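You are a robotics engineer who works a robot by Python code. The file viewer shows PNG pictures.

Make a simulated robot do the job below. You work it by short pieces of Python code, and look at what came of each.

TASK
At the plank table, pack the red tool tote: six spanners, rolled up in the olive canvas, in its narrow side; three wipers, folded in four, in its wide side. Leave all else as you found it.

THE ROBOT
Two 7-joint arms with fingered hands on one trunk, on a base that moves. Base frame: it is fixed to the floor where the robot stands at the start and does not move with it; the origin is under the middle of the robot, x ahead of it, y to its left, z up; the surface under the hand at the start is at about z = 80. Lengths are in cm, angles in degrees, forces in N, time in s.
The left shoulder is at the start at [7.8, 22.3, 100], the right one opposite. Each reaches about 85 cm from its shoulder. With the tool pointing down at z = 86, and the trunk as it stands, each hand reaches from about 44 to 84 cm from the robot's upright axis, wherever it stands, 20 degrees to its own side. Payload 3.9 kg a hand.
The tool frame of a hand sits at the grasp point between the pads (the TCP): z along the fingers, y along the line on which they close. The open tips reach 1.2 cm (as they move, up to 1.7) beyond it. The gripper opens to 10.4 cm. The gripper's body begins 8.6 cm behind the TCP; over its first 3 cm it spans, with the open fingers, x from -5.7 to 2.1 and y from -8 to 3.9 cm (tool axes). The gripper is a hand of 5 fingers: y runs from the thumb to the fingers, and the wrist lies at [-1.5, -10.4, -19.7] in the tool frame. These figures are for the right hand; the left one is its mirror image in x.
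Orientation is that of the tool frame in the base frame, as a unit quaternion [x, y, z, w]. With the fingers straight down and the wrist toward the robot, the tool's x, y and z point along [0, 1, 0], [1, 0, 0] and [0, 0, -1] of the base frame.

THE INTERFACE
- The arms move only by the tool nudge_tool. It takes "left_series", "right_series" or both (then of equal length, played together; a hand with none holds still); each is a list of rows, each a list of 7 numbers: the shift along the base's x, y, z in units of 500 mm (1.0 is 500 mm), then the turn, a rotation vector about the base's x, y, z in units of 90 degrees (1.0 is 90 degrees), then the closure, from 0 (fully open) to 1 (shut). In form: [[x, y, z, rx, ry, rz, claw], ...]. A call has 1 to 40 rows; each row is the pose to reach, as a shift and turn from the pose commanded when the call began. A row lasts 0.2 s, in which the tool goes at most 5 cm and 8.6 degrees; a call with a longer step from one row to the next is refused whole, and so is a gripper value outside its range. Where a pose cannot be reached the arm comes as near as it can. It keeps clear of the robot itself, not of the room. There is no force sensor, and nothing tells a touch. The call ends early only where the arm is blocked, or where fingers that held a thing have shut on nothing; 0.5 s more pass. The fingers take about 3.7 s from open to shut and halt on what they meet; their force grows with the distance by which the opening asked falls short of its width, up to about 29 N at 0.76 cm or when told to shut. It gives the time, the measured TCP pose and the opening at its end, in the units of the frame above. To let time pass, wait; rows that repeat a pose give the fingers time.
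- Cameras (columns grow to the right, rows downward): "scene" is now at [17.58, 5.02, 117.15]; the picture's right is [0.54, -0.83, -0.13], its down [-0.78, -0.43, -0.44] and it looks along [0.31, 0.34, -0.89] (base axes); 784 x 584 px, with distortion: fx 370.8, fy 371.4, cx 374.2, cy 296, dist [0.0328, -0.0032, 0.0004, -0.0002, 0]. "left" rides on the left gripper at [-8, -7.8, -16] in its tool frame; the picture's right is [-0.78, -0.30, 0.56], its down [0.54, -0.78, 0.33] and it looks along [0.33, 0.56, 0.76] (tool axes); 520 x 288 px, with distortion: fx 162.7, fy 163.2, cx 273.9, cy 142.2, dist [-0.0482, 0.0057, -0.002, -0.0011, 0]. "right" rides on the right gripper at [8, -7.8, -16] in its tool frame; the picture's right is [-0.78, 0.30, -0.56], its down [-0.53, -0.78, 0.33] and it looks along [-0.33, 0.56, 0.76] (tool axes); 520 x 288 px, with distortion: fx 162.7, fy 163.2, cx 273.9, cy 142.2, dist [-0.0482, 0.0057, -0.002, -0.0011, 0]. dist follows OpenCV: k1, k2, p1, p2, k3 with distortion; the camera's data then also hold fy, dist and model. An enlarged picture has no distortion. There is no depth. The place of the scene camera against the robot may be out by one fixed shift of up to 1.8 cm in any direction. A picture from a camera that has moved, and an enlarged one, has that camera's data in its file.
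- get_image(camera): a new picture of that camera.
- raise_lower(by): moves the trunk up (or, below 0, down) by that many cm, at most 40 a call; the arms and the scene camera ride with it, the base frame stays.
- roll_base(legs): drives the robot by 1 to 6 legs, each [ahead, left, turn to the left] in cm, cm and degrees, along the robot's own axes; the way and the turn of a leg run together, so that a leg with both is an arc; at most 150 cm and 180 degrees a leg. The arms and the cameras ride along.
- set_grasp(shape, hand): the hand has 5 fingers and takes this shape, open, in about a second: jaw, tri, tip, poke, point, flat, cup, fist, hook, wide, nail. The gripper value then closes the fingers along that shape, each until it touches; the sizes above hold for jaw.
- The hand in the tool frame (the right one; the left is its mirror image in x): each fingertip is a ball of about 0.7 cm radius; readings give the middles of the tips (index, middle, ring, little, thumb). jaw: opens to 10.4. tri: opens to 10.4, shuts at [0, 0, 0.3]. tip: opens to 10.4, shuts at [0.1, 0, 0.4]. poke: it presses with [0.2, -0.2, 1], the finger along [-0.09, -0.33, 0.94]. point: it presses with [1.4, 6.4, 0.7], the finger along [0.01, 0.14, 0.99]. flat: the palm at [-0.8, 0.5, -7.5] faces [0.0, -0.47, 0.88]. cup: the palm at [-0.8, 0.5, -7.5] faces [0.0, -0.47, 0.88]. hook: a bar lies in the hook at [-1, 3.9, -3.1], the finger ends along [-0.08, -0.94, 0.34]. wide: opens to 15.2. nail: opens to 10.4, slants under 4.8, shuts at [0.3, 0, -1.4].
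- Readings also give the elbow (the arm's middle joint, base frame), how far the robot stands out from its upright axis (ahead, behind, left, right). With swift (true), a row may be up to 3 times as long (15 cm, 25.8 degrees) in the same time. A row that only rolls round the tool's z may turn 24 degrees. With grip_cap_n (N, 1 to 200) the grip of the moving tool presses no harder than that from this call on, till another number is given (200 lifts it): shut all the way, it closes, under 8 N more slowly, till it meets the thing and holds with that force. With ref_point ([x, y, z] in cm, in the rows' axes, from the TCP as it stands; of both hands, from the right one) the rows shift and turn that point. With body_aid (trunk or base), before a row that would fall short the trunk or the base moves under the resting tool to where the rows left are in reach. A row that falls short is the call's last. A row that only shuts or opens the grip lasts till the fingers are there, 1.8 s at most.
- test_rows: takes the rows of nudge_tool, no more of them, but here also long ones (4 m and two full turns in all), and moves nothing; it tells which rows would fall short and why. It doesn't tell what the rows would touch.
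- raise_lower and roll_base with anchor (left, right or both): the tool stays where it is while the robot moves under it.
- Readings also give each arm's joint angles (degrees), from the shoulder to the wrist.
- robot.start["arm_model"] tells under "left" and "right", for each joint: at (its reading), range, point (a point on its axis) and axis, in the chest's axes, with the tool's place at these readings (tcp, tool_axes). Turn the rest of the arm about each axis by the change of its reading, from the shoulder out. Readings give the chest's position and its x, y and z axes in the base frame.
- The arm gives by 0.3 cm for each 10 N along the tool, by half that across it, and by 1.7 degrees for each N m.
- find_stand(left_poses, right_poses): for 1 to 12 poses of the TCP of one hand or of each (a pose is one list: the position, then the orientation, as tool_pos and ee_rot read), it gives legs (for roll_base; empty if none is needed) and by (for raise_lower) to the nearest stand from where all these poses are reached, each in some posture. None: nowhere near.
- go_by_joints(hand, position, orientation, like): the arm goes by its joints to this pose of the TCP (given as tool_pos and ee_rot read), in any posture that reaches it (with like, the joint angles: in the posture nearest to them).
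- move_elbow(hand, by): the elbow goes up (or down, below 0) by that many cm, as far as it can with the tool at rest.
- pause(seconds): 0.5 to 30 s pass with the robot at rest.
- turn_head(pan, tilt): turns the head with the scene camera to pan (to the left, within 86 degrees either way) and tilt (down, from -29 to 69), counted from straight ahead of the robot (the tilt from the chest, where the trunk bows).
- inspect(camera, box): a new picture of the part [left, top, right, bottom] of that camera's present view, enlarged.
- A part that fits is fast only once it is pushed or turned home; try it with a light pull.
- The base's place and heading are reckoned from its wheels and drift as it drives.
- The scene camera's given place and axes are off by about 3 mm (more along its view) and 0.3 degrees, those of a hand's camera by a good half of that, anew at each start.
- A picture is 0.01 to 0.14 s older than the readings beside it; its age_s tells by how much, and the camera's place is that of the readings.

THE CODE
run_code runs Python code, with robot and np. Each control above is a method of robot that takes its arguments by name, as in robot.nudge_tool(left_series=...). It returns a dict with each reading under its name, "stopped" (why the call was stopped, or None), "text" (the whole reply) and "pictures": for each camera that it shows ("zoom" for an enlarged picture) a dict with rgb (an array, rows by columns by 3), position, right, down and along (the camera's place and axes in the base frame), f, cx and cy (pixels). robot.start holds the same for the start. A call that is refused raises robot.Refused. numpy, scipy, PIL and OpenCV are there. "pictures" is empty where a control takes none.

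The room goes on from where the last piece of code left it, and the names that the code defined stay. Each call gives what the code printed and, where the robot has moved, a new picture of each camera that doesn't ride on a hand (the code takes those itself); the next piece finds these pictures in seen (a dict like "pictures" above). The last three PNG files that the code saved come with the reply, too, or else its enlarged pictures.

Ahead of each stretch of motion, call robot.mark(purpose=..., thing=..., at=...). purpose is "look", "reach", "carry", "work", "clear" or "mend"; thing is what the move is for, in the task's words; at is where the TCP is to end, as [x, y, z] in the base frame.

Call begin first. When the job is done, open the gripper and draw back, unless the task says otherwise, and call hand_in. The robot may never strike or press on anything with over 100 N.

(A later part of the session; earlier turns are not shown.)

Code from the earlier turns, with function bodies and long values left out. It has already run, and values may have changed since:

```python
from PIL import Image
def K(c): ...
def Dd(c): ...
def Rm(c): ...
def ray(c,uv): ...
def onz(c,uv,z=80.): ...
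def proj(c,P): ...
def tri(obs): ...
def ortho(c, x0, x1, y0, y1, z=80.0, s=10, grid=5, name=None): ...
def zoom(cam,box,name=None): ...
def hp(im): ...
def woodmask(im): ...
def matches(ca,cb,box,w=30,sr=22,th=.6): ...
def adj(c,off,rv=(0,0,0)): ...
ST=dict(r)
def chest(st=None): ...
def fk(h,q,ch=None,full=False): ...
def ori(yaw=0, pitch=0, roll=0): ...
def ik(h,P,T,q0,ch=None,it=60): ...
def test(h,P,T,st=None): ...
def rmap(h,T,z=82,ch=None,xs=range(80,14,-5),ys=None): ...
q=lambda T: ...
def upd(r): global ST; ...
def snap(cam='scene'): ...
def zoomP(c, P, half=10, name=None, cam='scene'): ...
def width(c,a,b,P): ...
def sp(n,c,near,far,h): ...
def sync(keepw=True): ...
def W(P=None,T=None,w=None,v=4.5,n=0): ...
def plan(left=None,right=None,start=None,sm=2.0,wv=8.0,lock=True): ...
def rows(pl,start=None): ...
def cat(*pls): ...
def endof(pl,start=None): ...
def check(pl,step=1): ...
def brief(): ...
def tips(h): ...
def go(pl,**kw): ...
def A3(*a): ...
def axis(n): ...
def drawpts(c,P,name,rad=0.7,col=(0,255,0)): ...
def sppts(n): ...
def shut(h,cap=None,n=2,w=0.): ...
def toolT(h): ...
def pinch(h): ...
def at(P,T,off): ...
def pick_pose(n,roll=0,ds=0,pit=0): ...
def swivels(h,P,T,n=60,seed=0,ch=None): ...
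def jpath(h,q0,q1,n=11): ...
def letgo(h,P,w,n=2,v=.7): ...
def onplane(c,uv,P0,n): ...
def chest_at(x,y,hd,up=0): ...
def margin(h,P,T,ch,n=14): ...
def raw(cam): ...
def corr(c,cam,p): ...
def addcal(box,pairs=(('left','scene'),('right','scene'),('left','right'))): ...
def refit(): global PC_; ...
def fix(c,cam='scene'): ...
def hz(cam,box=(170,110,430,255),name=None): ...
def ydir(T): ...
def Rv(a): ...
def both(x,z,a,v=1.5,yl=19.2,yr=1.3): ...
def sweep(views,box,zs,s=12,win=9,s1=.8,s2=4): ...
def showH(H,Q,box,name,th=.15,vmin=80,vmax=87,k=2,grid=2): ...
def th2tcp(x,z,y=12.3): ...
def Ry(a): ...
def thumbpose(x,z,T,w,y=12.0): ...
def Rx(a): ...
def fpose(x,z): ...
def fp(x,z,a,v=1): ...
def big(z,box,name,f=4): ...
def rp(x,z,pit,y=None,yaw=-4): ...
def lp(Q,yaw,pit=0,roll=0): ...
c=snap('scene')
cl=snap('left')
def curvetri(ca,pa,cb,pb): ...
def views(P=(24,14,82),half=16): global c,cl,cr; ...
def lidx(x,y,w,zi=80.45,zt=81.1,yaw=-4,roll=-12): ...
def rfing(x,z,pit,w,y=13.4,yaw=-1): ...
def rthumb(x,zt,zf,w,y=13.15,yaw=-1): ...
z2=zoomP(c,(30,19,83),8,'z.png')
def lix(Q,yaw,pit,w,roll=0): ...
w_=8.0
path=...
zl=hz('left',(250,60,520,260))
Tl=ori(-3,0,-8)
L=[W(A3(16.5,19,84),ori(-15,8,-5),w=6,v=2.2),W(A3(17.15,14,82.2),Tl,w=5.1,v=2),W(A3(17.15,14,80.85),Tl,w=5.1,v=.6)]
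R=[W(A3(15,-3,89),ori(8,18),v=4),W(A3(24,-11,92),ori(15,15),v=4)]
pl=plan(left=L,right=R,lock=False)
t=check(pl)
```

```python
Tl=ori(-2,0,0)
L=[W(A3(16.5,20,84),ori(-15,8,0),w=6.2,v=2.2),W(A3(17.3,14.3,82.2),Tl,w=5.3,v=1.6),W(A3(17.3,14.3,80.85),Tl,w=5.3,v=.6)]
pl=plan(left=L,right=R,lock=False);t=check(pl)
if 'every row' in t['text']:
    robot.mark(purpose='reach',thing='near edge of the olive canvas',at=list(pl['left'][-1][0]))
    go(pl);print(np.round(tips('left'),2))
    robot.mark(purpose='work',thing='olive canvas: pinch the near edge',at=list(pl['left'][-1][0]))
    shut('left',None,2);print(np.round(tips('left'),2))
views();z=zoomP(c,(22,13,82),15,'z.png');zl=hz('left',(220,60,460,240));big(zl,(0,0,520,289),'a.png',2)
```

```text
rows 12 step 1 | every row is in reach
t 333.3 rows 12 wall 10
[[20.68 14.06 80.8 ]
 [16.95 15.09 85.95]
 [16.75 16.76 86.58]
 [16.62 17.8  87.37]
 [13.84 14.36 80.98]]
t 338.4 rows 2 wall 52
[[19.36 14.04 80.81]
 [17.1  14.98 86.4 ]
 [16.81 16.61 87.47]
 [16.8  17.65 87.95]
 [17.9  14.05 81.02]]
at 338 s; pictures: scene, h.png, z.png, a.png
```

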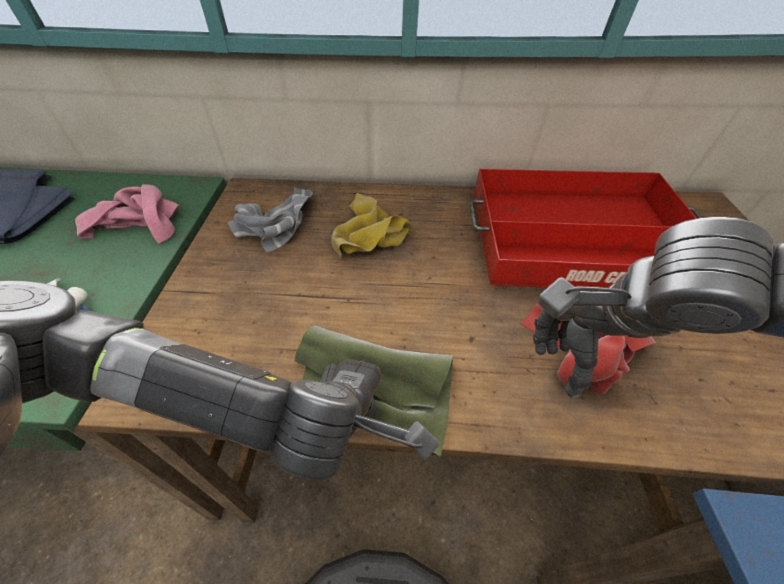

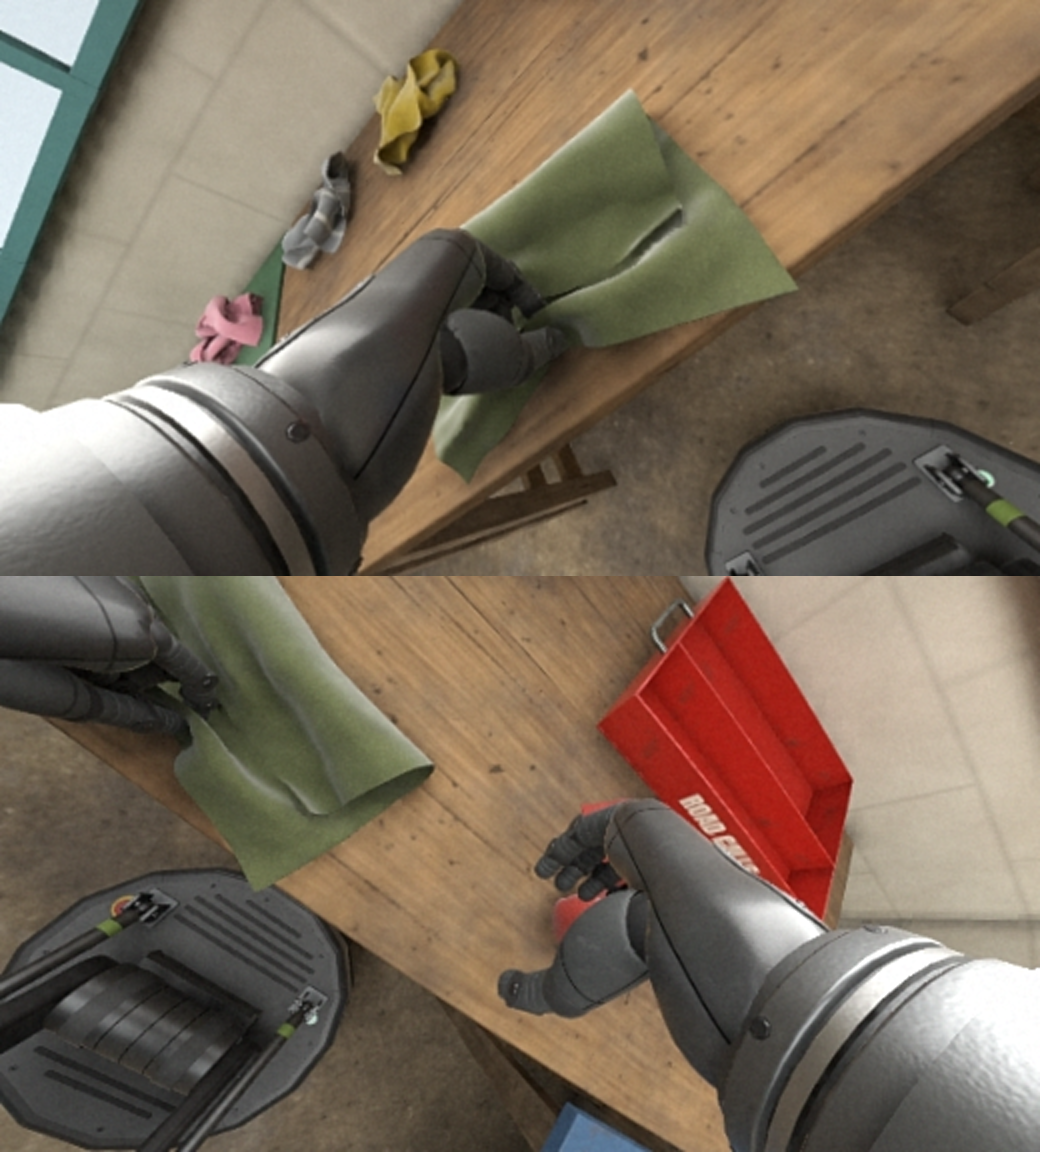

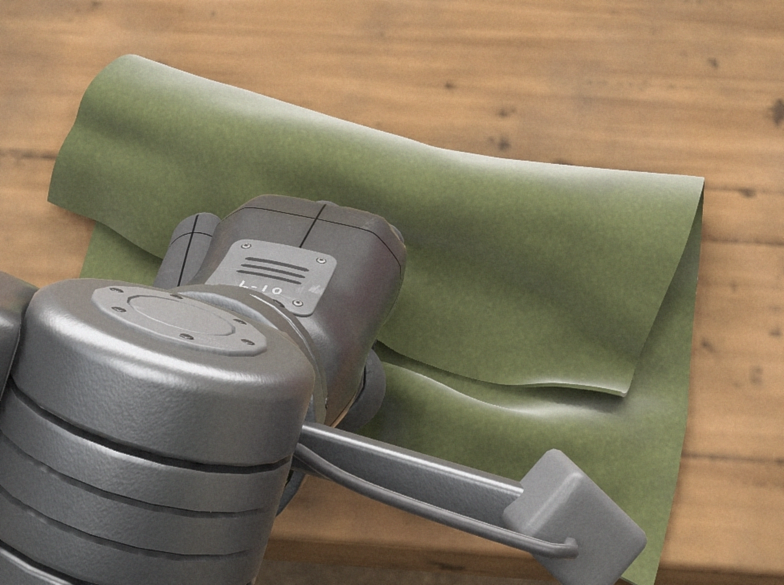

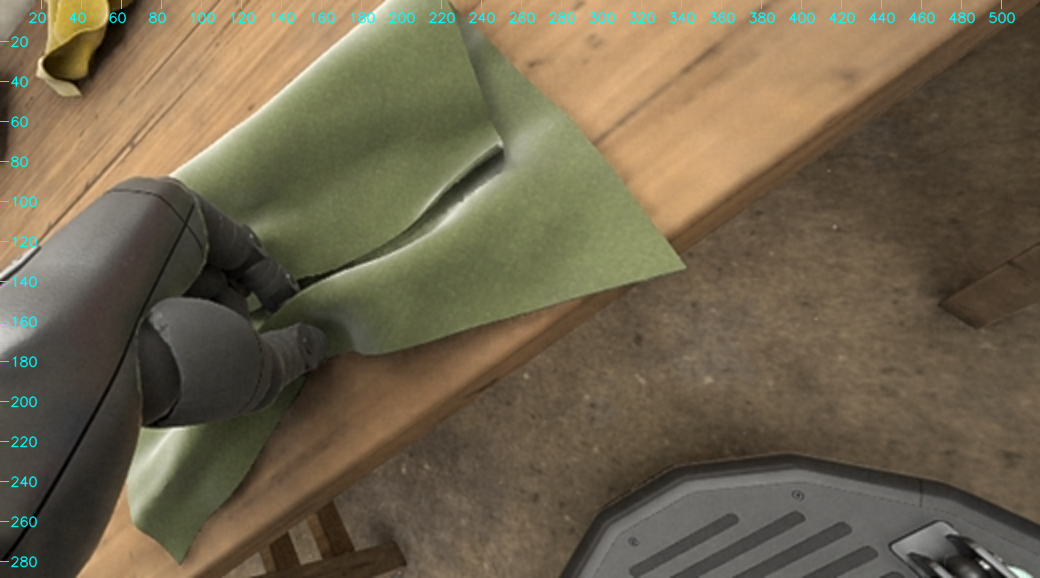

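```python
print(ST['left_tool_pos'],ST['left_grip_width'],np.round(pinch('left'),2))
pL=pinch('left').copy()
def lq(Q,yaw=-2,pit=0,roll=0):
    T=ori(yaw,pit,roll);return at(Q,T,pL),T
L=[W(*lq((18.8,14,82.0)),v=.7),W(*lq((19.7,13.9,84.0),pit=3),v=1.1),W(*lq((21.6,13.8,85.6),pit=6),v=1.1),W(*lq((24.0,13.7,86.5),pit=10),v=1.0)]
pl=plan(left=L);t=check(pl)
if 'every row' in t['text']:
    robot.mark(purpose='work',thing='olive canvas: wrap the near flap over the six spanners',at=list(pl['left'][-1][0]))
    go(pl);brief();print(np.round(pinch('left'),2))
views();z=zoomP(c,(24,13,82),15,'z.png');zr=hz('right',(70,0,260,170));big(zr,(0,0,520,289),'a.png',2)
```

```text
[17.38, 14.11, 81.14] 1.0 [-0.02  1.25  0.23]
rows 12 step 1 | every row is in reach
t 341.8 rows 12 wall 35
left [22.83, 13.74, 87.0] ypr [-2.03  9.66  0.07] w 0.99 q [80.3, 27.8, -93.5, 117.2, 49.0, -83.3, 83.6] elb [10.3, 45.3, 110.4] err [ 0.02 -0.02  0.06]
right [23.97, -10.91, 92.04] ypr [14.77 14.9   0.13] w 6.1 q [105.4, 60.7, -111.4, 127.8, -111.3, 67.3, -115.8] elb [8.8, -41.3, 120.1] err [-0.03  0.09  0.04]
[-0.02  1.25  0.23]
at 342 s; pictures: scene, h.png, z.png, a.png
```

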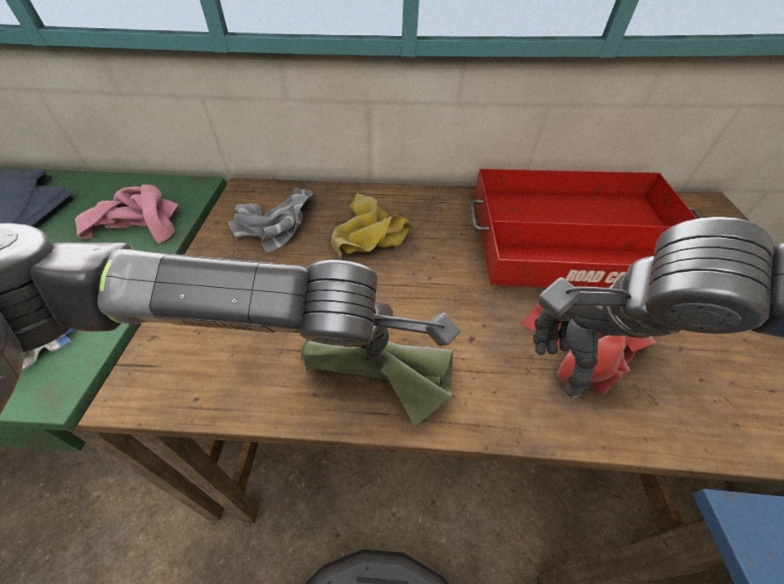

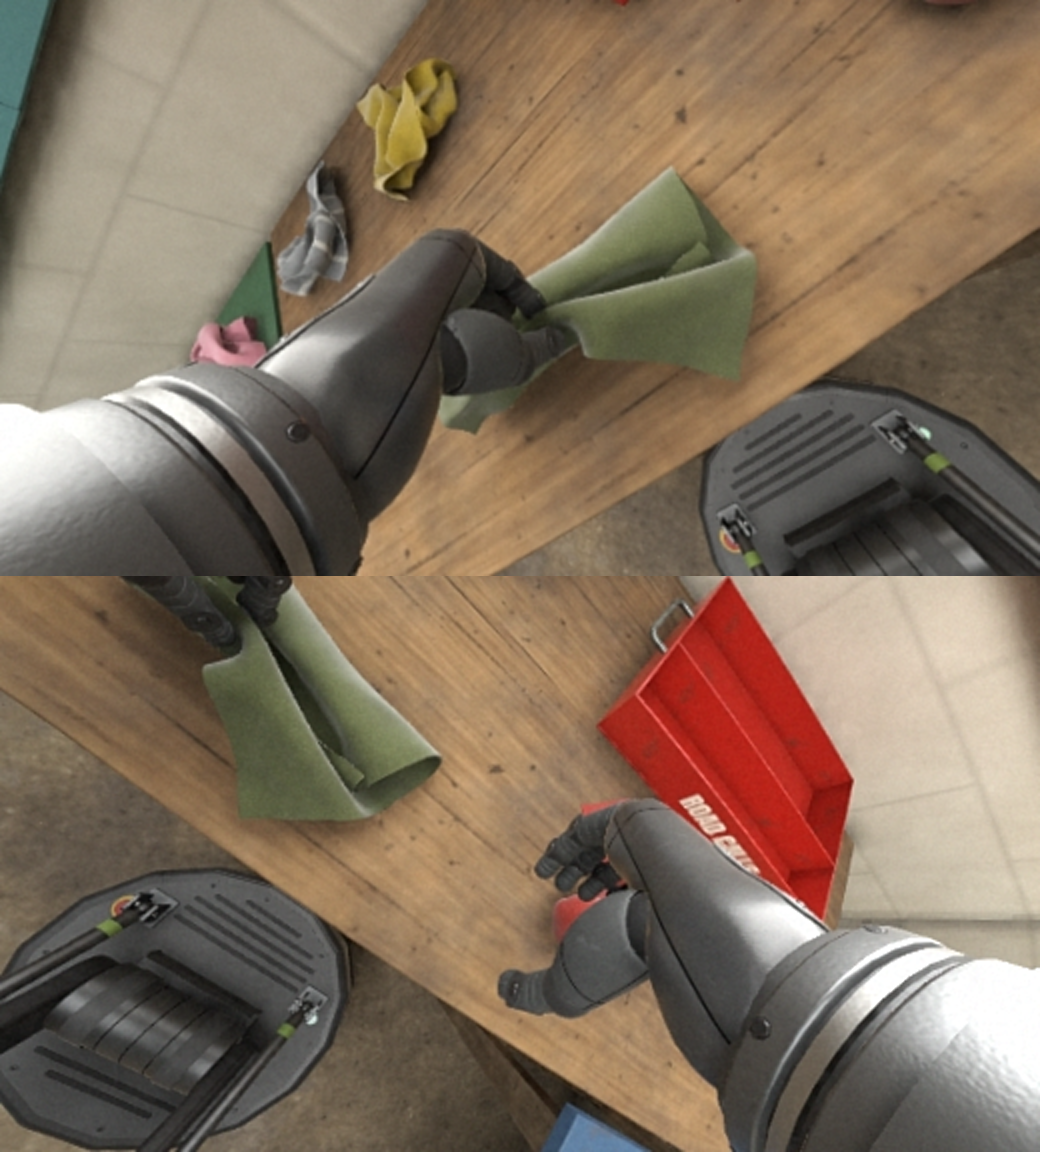

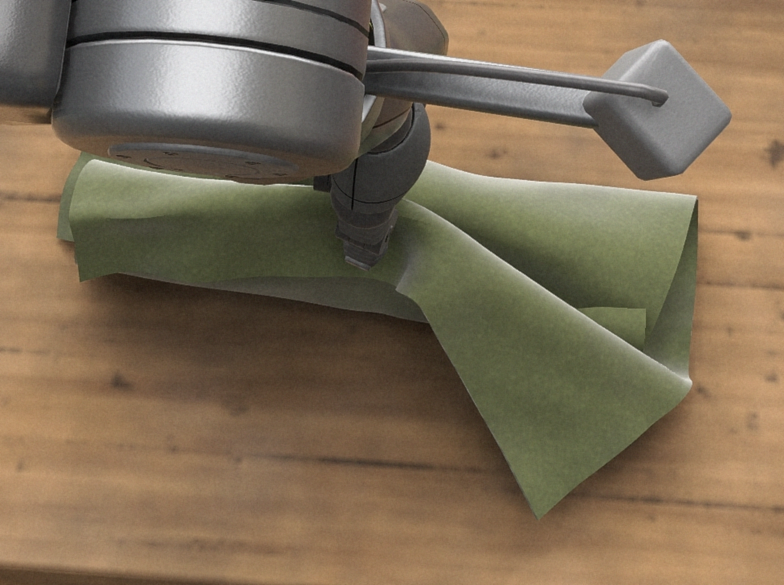

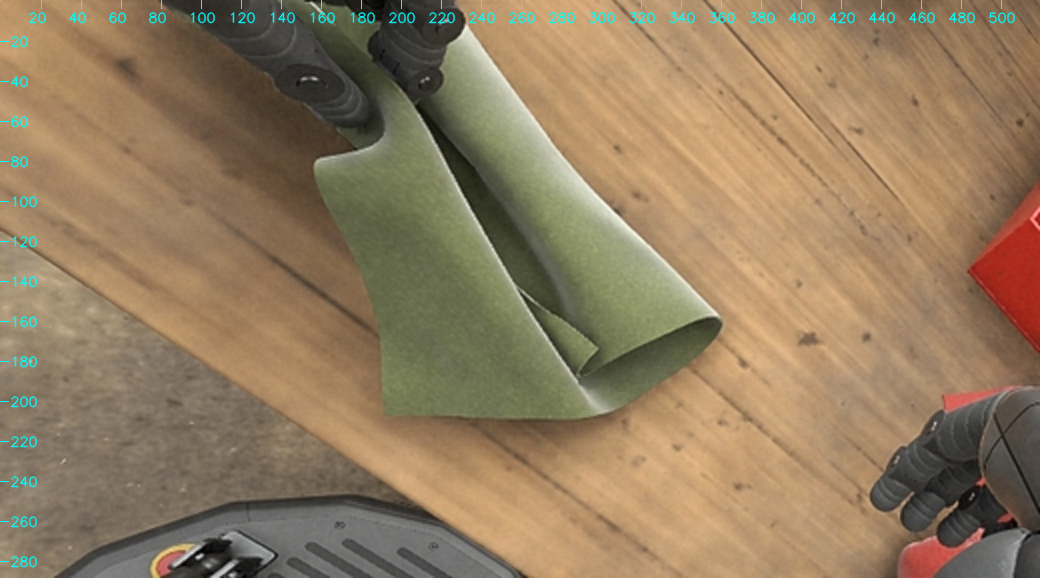

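```python
L=[W(*lq((27,13.6,87.0),pit=14),v=1.0),W(*lq((30.5,13.5,86.3),pit=18),v=1.0)]
pl=plan(left=L);t=check(pl)
if 'every row' in t['text']:
    robot.mark(purpose='work',thing='olive canvas: roll it up round the six spanners',at=list(pl['left'][-1][0]))
    go(pl);brief();print(np.round(pinch('left'),2))
views();z=zoomP(c,(27,13,82),15,'z.png');zr=hz('right',(90,0,280,150));big(zr,(0,0,520,289),'a.png',2)
```

```text
rows 9 step 1 | every row is in reach
t 344.0 rows 9 wall 24
left [29.3, 13.53, 86.96] ypr [-1.89 17.82 -0.05] w 0.97 q [82.0, 22.1, -90.6, 96.3, 62.0, -79.0, 68.0] elb [12.0, 42.4, 111.2] err [-0.08 -0.03  0.05]
right [23.96, -10.91, 92.11] ypr [14.77 14.9   0.13] w 6.1 q [105.6, 60.8, -111.3, 127.9, -111.2, 67.4, -115.8] elb [8.8, -41.3, 120.1] err [-0.04  0.09  0.11]
[-0.02  1.25  0.23]
at 345 s; pictures: scene, h.png, z.png, a.png
```

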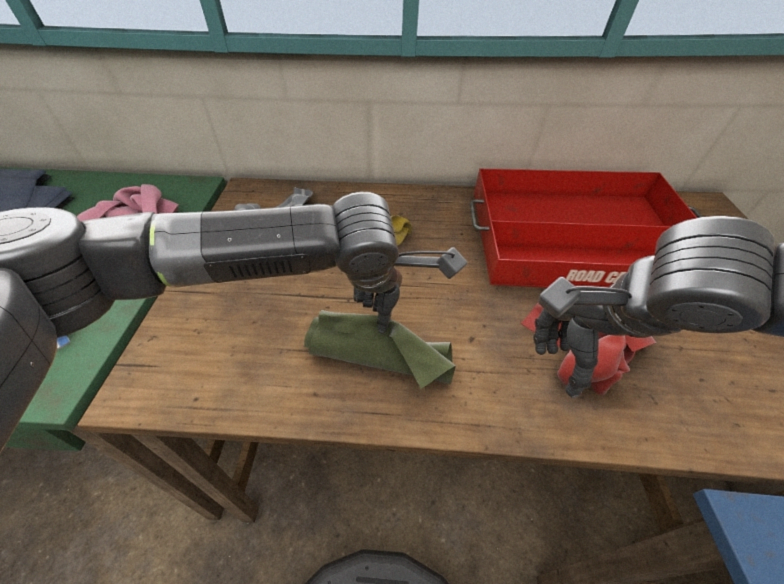

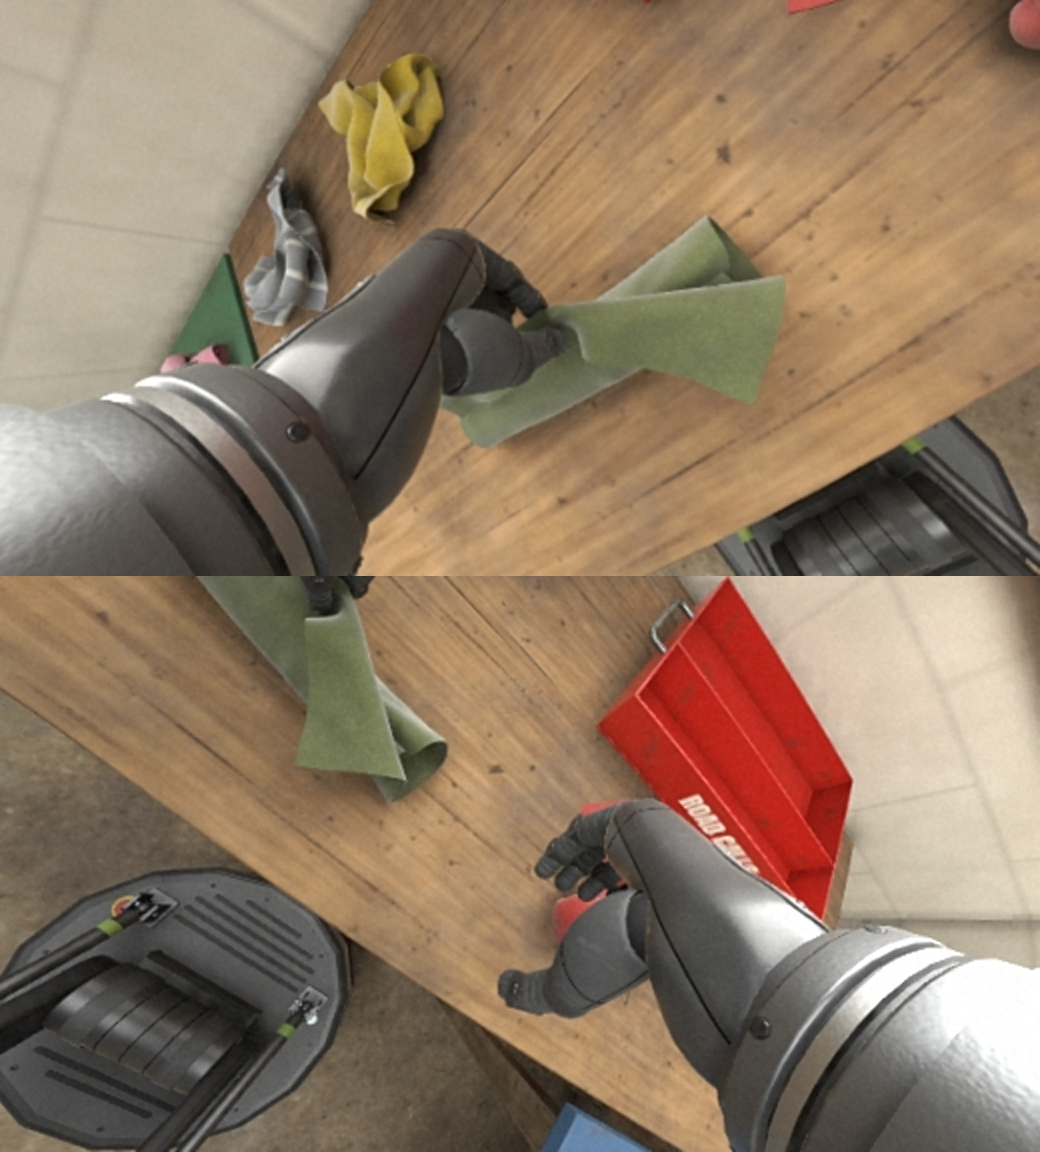

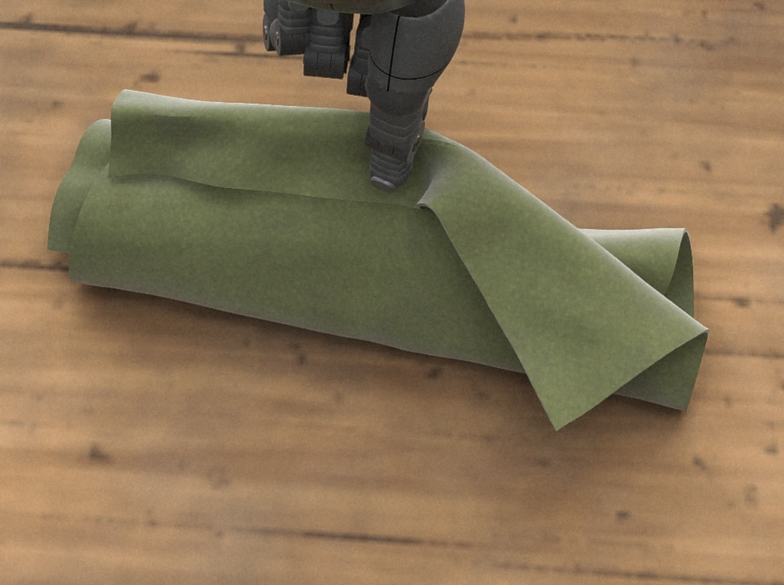

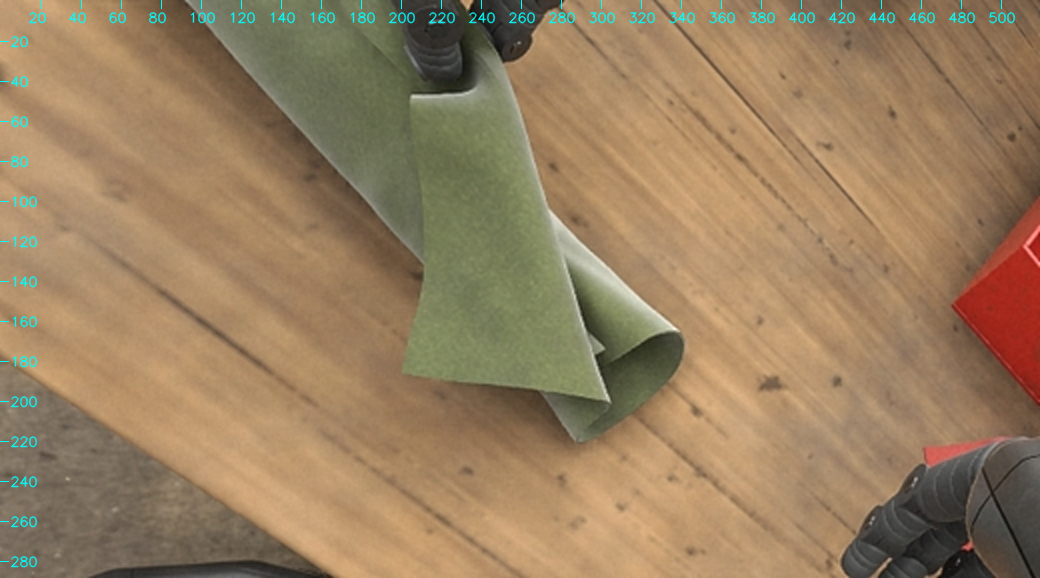

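```python
zl=hz('left',(210,80,420,240));big(zl,(0,0,520,289),'b.png',2)
print('corner',tri([(z,(556,430)),(zr,(201,186))]))
print('creaseR',tri([(z,(708,330)),(zr,(304,200))]))
print('nearR',tri([(z,(685,410)),(zr,(289,220))]))
print('farR',tri([(z,(686,229)),(zr,(339,165))]))
print('kink',tri([(z,(421,204)),(zr,(205,47))]))
for nm,uv,zz in [('nearL',(70,280),81),('nearM',(400,350),81),('hemL',(111,176),85.5),('crL',(124,90),86)]: print(nm,np.round(onz(z,uv,zz),1))
ortho(cl,16,40,-2,30,82,26,2,'a.png');
```

```text
corner (array([21.38,  6.42, 84.12]), [0.004868748967723106, 0.004868748967723234])
creaseR (array([26.22,  1.51, 84.32]), [0.026177370111071324, 0.026177370111073687])
nearR (array([25.  ,  1.71, 80.55]), [0.01489865625983204, 0.01489865625983645])
farR (array([31.24,  2.42, 83.29]), [0.05395821709443755, 0.05395821709443419])
kink (array([27.61, 12.24, 87.41]), [0.03220943016089769, 0.03220943016090873])
nearL [25.9 25.8 81. ]
nearM [25.3 12.5 81. ]
hemL [28.  24.2 85.5]
crL [31.8 24.7 86. ]
at 345 s; pictures: b.png, a.png
```

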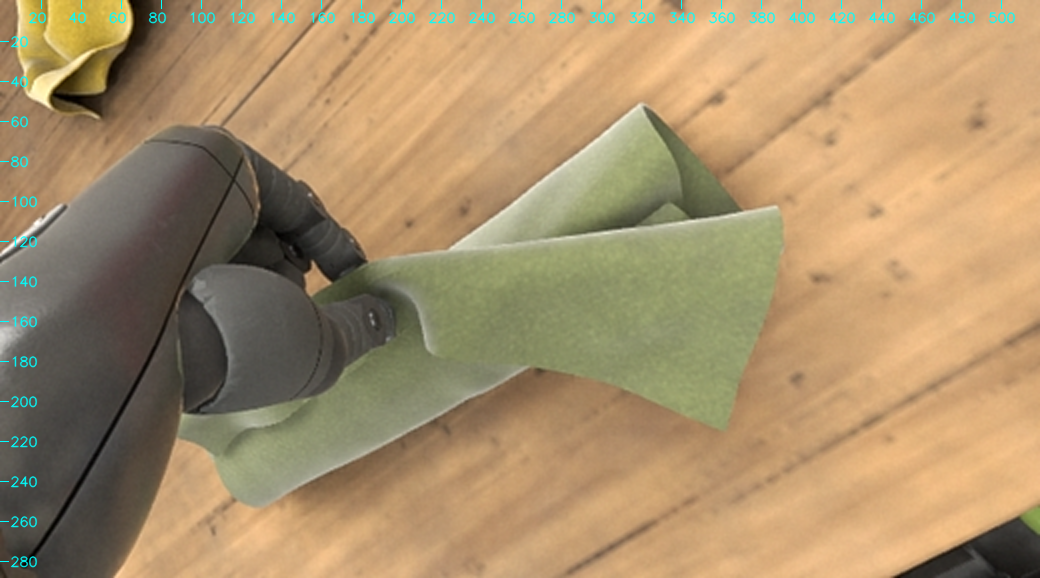

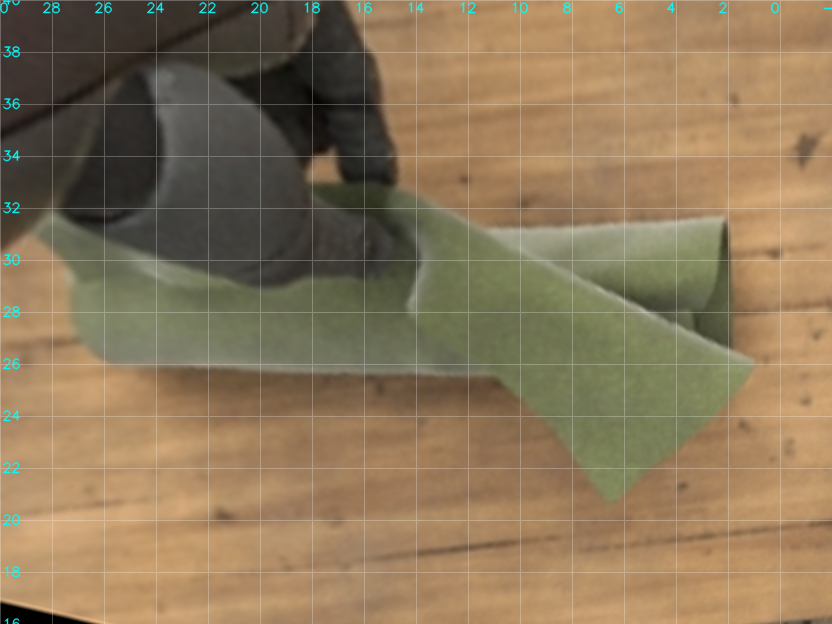

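```python
def rth(Q,yaw,pit,w,roll=0):
    T=ori(yaw,pit,roll);return at(Q,T,(0,-w/2-.75,.25)),T
w_=8.0
for yaw,pit in [(0,-35),(10,-35),(20,-35),(-10,-35),(0,-25),(20,-25),(35,-30)]:
    path=[((19,0,85.5),yaw,pit+8,3.5),((19.5,3.8,81.8),yaw,pit,2.5),((23.6,4.5,81.9),yaw,pit,1.4),((24.3,4.7,84.6),yaw,pit,1.3),((26.5,4.7,86.4),yaw,pit+3,1.3),((30.3,4.3,86.0),yaw,pit+8,1.5),((33.3,4.0,83.6),yaw,pit+12,1.5)]
    R=[W(*rth(q,ya,pi_,w_),w=w_,v=v) for q,ya,pi_,v in path]
    pl=plan(right=R,sm=1.5);print(yaw,pit,end=' ');t=robot.test_rows(**rows(pl));print(' / '.join(l for l in t['text'].split('\n') if 'fingertips' not in l)[:200])
```

```text
0 -35 every row is in reach
10 -35 right hand would fall short: row 5, 6, 7, 8, 9, 10, 11, 12, 13, 14, 15 (row 5: joint 5 at its end (1 is at the shoulder); short by 1.0 cm and 3.0 degrees; another posture of the arm reaches the last p
20 -35 right hand would fall short: row 5, 6, 7, 8, 9, 10, 11, 12, 13, 14, 15, 16, 17, 18, 19, 20, 21, 22 (row 5: joint 5 at its end (1 is at the shoulder); short by 1.5 cm and 5.0 degrees; another posture o
-10 -35 every row is in reach
0 -25 every row is in reach
20 -25 right hand would fall short: row 5, 6, 7, 8, 9, 10, 11, 12, 13, 14, 15, 16 (row 5: joint 5 at its end (1 is at the shoulder); short by 1.9 cm and 5.0 degrees; another posture of the arm reaches the la
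35 -30 right hand would fall short: row 6, 7, 8, 9, 10, 11, 12, 13, 14, 15, 16, 17 (row 6: joint 5 at its end (1 is at the shoulder); short by 2.3 cm and 6.0 degrees; another posture of the arm reaches the l
at 345 s; pictures: scene
```

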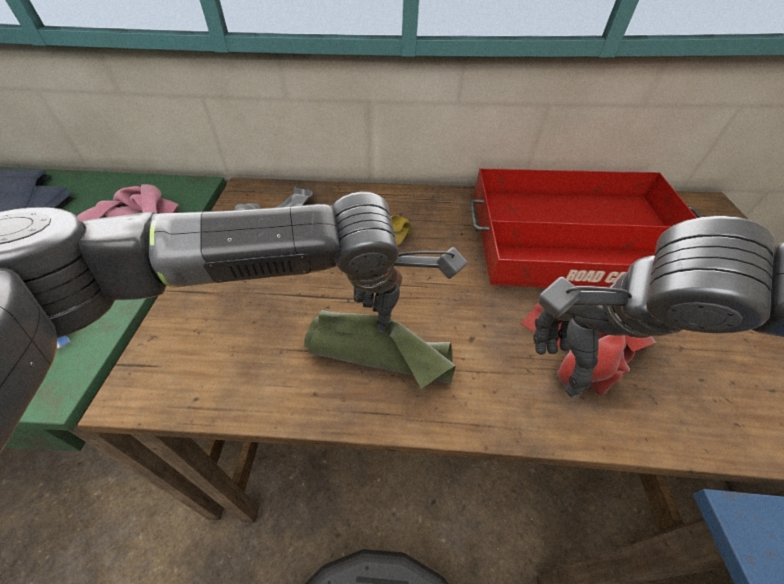

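```python
ok=False
for roll in (10,5,0):
    yaw,pit=0,-35
    path=[((18.5,1,85.5),yaw,pit+8,3.5),((19.0,5.8,81.8),yaw,pit,2.5),((23.6,6.0,81.9),yaw,pit,1.5),((24.3,5.8,84.6),yaw,pit,1.3),((26.5,5.3,86.5),yaw,pit,1.3),((30.0,4.3,86.1),yaw,pit,1.5),((33.0,3.2,83.8),yaw,pit,1.5)]
    R=[W(*rth(q,ya,pi_,w_,roll),w=w_,v=v) for q,ya,pi_,v in path]
    pl=plan(right=R,sm=1.5);t=check(pl)
    if 'every row' in t['text']: ok=True;break
if ok:
    print('roll',roll,'cam end',pl['right'][-1][0]+pl['right'][-1][1]@A3(8,-7.8,-16))
    robot.mark(purpose='work',thing='olive canvas: turn the outer corner over the roll',at=list(pl['right'][-1][0]))
    go(pl);brief()
views();z=zoomP(c,(28,13,82),15,'z.png');zl=hz('left',(210,60,420,240));big(zl,(0,0,520,289),'a.png',2)
```

```text
rows 23 step 1 | right hand would fall short: row 6, 7, 8, 9, 10, 11, 12, 13, 14, 15, 16, 17, 18, 19, 20, 21, 22, 23 (row 6: joint 3, 4, 5 at its end (1 is at the shoulder); short by 2.1 cm and 8.0 degrees; another posture of the arm reaches the last pose; with body_aid the robot looks for a place from which the rows are in reach)
rows 22 step 1 | right hand would fall short: row 20, 21, 22 (row 20: joint 3, 5 at its end (1 is at the shoulder); short by 1.6 cm and 1.0 degrees; another posture of the arm reaches the last pose; with body_aid the robot looks for a place from which the rows are in reach)
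rows 22 step 1 | every row is in reach
roll 0 cam end [21.18 11.2  95.36]
t 349.6 rows 22 wall 60
left [29.35, 13.64, 86.99] ypr [-1.88 17.74  0.03] w 0.97 q [82.7, 22.2, -90.7, 96.6, 62.4, -79.1, 68.2] elb [12.1, 42.5, 111.2] err [-0.03  0.08  0.08]
right [36.71, 3.34, 86.89] ypr [  0.12 -34.97  -0.12] w 8.21 q [104.9, 7.6, -145.5, 111.9, -163.5, 86.4, -33.6] elb [20.7, -15.2, 121.9] err [-0.04  0.14  0.16]
at 350 s; pictures: scene, h.png, z.png, a.png
```

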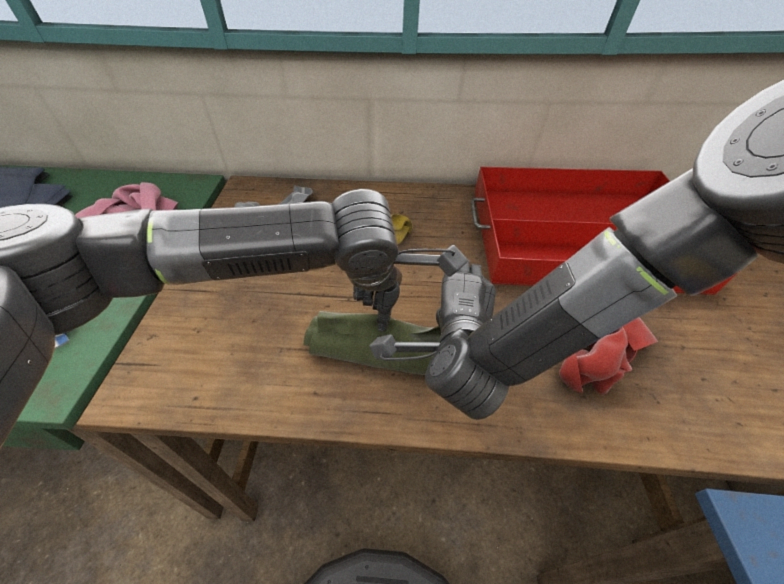

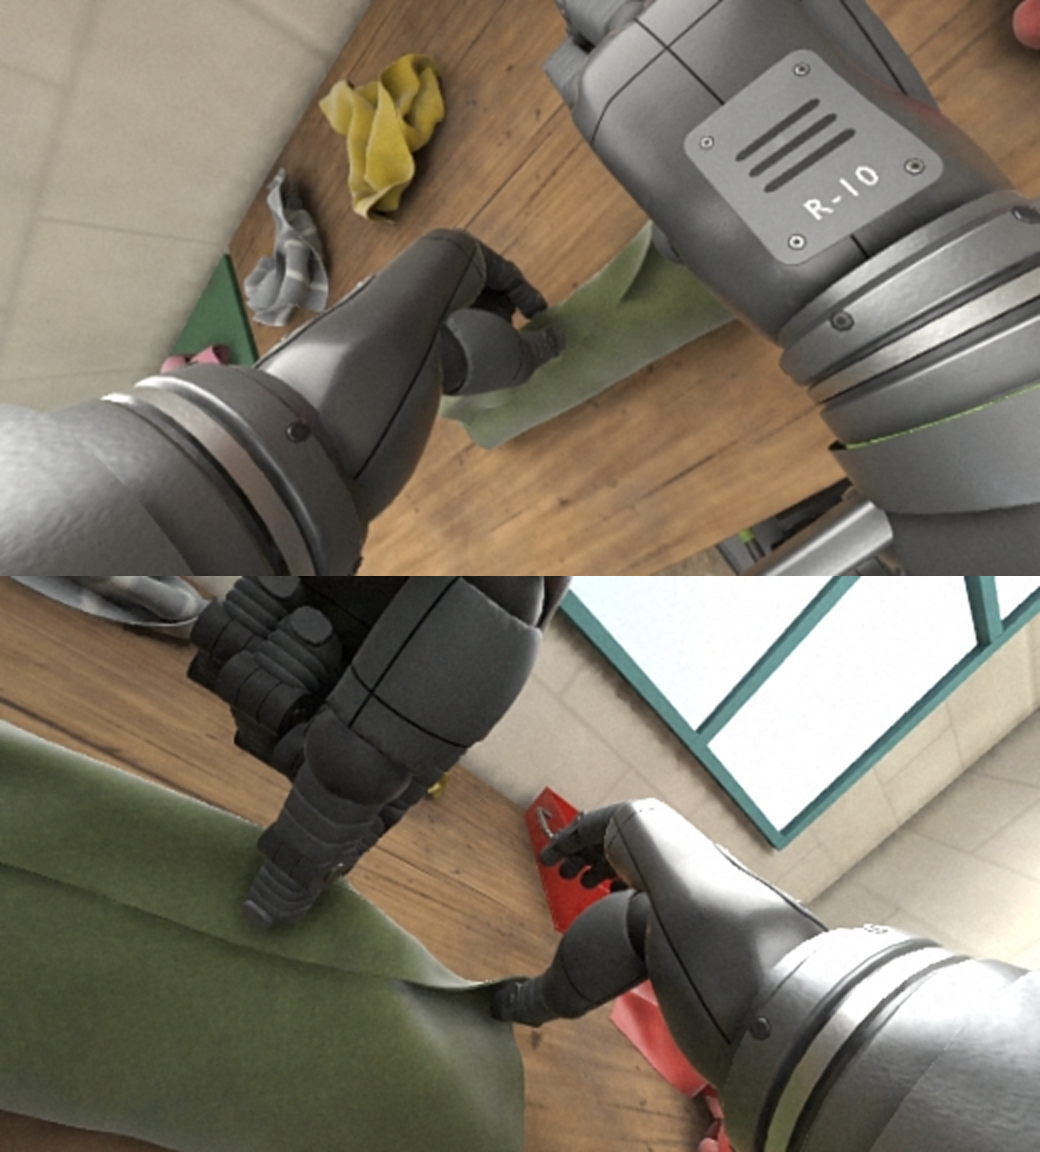

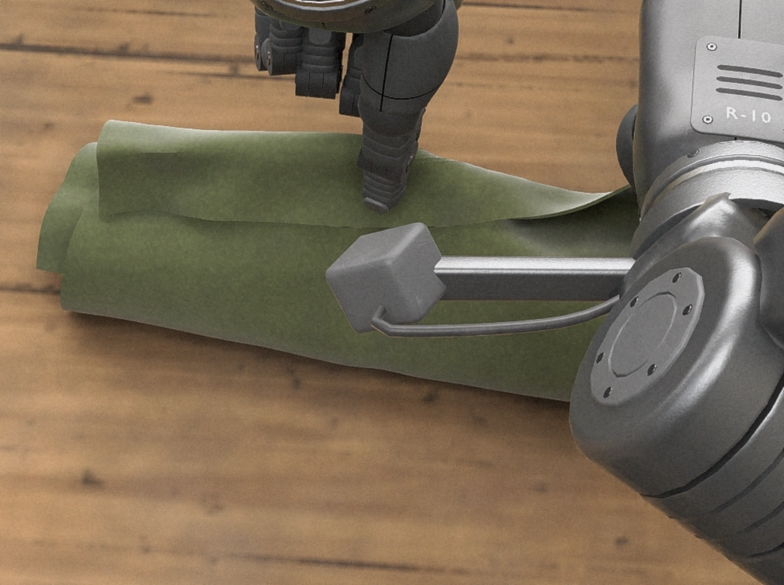

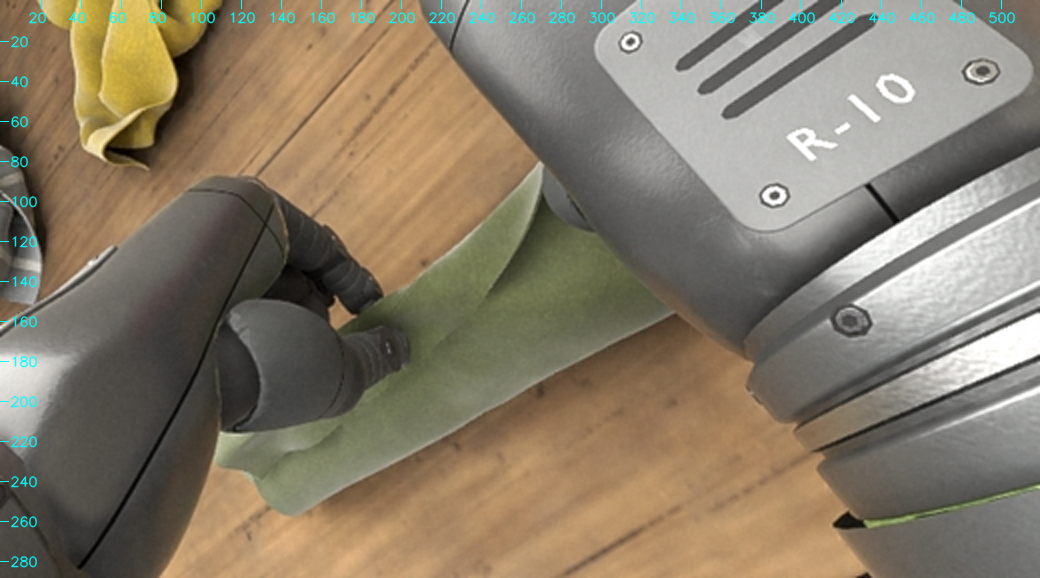

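```python
print(np.round(tips('left'),2))
def lth(Q,yaw,pit,w,roll=0):
    T=ori(yaw,pit,roll);return at(Q,T,(0,-w/2-.75,.28)),T
L=[W(*lq((30.6,13.6,85.9),pit=16,roll=-5),v=.6),W(*lth((30.1,13.6,85.7),-2,14,2.2,-9),w=2.2,n=3),W(*lth((31.8,13.8,85.1),-2,12,3.0,-12),w=3.0,v=.9),W(*lth((33.2,14.2,83.2),-2,10,3.0,-12),v=1),W(*lth((35,16,84.5),-6,10,3.0,-12),v=2),W(A3(36,32,93),ori(-20,5,-5),v=4.5)]
pl=plan(left=L);t=check(pl)
if 'every row' in t['text']:
    robot.mark(purpose='work',thing='olive canvas: wipe the hem of the roll flat and let go',at=list(pl['left'][-1][0]))
    try: go(pl)
    except RuntimeError: pass
    brief()
views();z=zoomP(c,(29,14,82),15,'z.png');zl=hz('left',(300,20,520,200));big(zl,(0,0,520,289),'a.png',2)
```

```text
[[31.13 13.58 86.06]
 [30.93 14.52 92.52]
 [31.05 16.07 93.46]
 [31.09 17.25 93.92]
 [29.81 13.59 86.72]]
rows 17 step 1 | every row is in reach
t 354.1 rows 17 wall 39
left [36.01, 31.97, 93.01] ypr [-19.98   4.84  -5.3 ] w 3.0 q [83.6, 48.1, -83.0, 91.3, 79.0, -58.4, 19.3] elb [3.1, 54.0, 113.4] err [ 0.01 -0.03  0.01]
right [36.71, 3.44, 86.86] ypr [  0.18 -34.97  -0.31] w 8.21 q [104.4, 7.5, -145.6, 111.4, -163.7, 86.4, -33.5] elb [20.7, -15.2, 121.9] err [-0.04  0.24  0.13]
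at 354 s; pictures: scene, h.png, z.png, a.png
```

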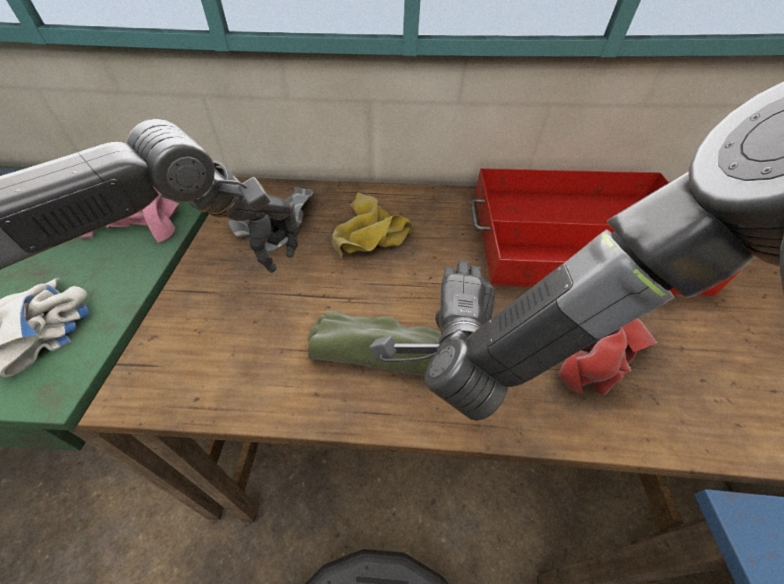

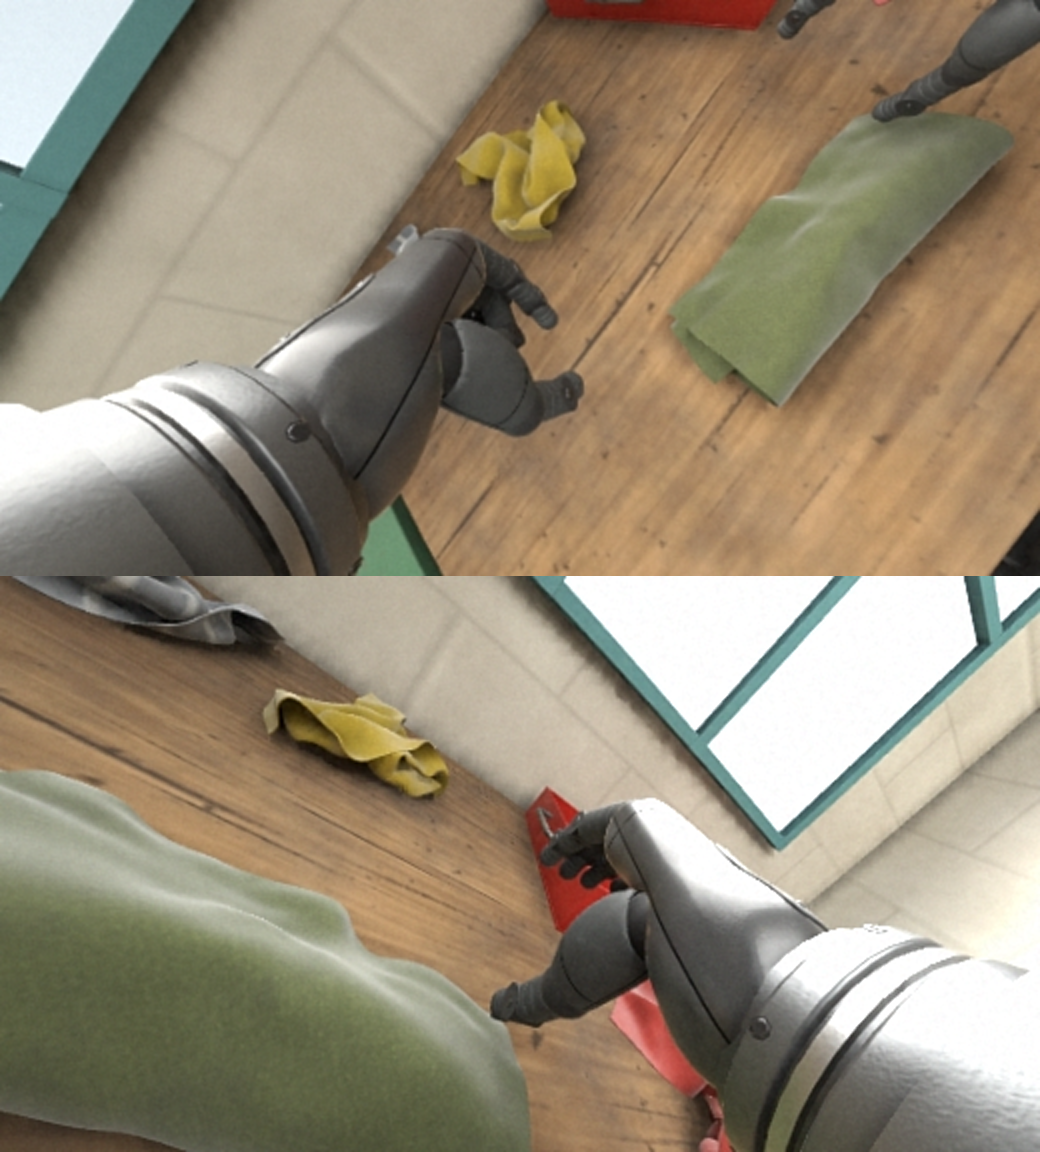

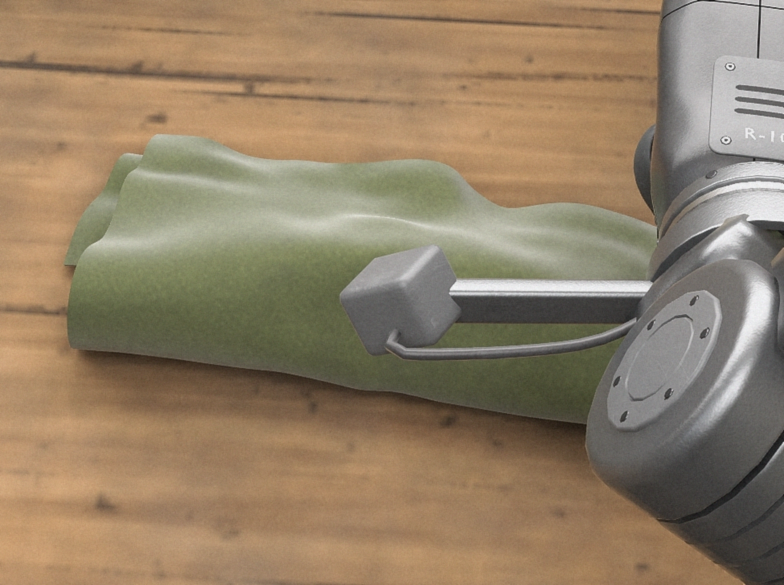

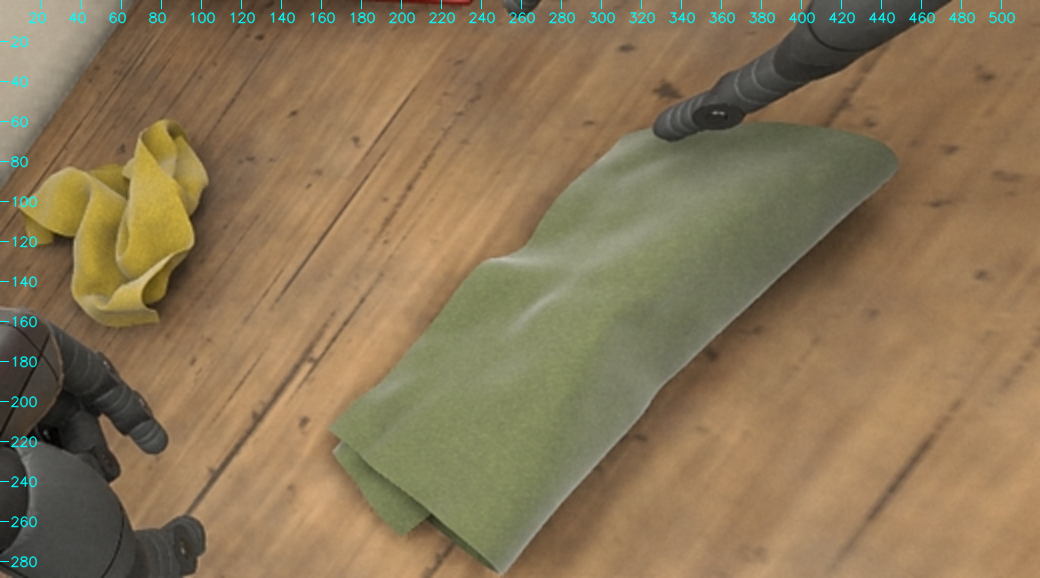

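```python
print('outerL',tri([(z,(152,136)),(zl,(164,214))]))
print('innerFar',tri([(z,(121,154)),(zl,(165,225))]))
print('innerCorner',tri([(z,(65,265)),(zl,(201,268))]))
print('nearL',tri([(z,(70,348)),(zl,(250,286))]))
print('bump',tri([(z,(440,161)),(zl,(241,129))]))
o1=ortho(cl,18,40,-2,30,82,24,2);o2=ortho(c,18,40,-2,30,82,24,2)
Image.fromarray(np.vstack([o1,o2])).save('b.png')
zl2=hz('left',(320,140,420,210));big(zl2,(0,0,520,289),'a.png',2)
```

```text
outerL (array([35.53, 25.29, 81.18]), [0.1479669047895354, 0.14796690478954108])
innerFar (array([34.56, 26.29, 80.99]), [0.24188521091366402, 0.24188521091365817])
innerCorner (array([29.02, 27.23, 80.34]), [0.05725697648402219, 0.05725697648402741])
nearL (array([25.01, 25.57, 81.01]), [0.13299259868292715, 0.132992598682908])
bump (array([35.24, 13.06, 82.79]), [0.16482234692508815, 0.16482234692507844])
at 354 s; pictures: b.png, a.png
```

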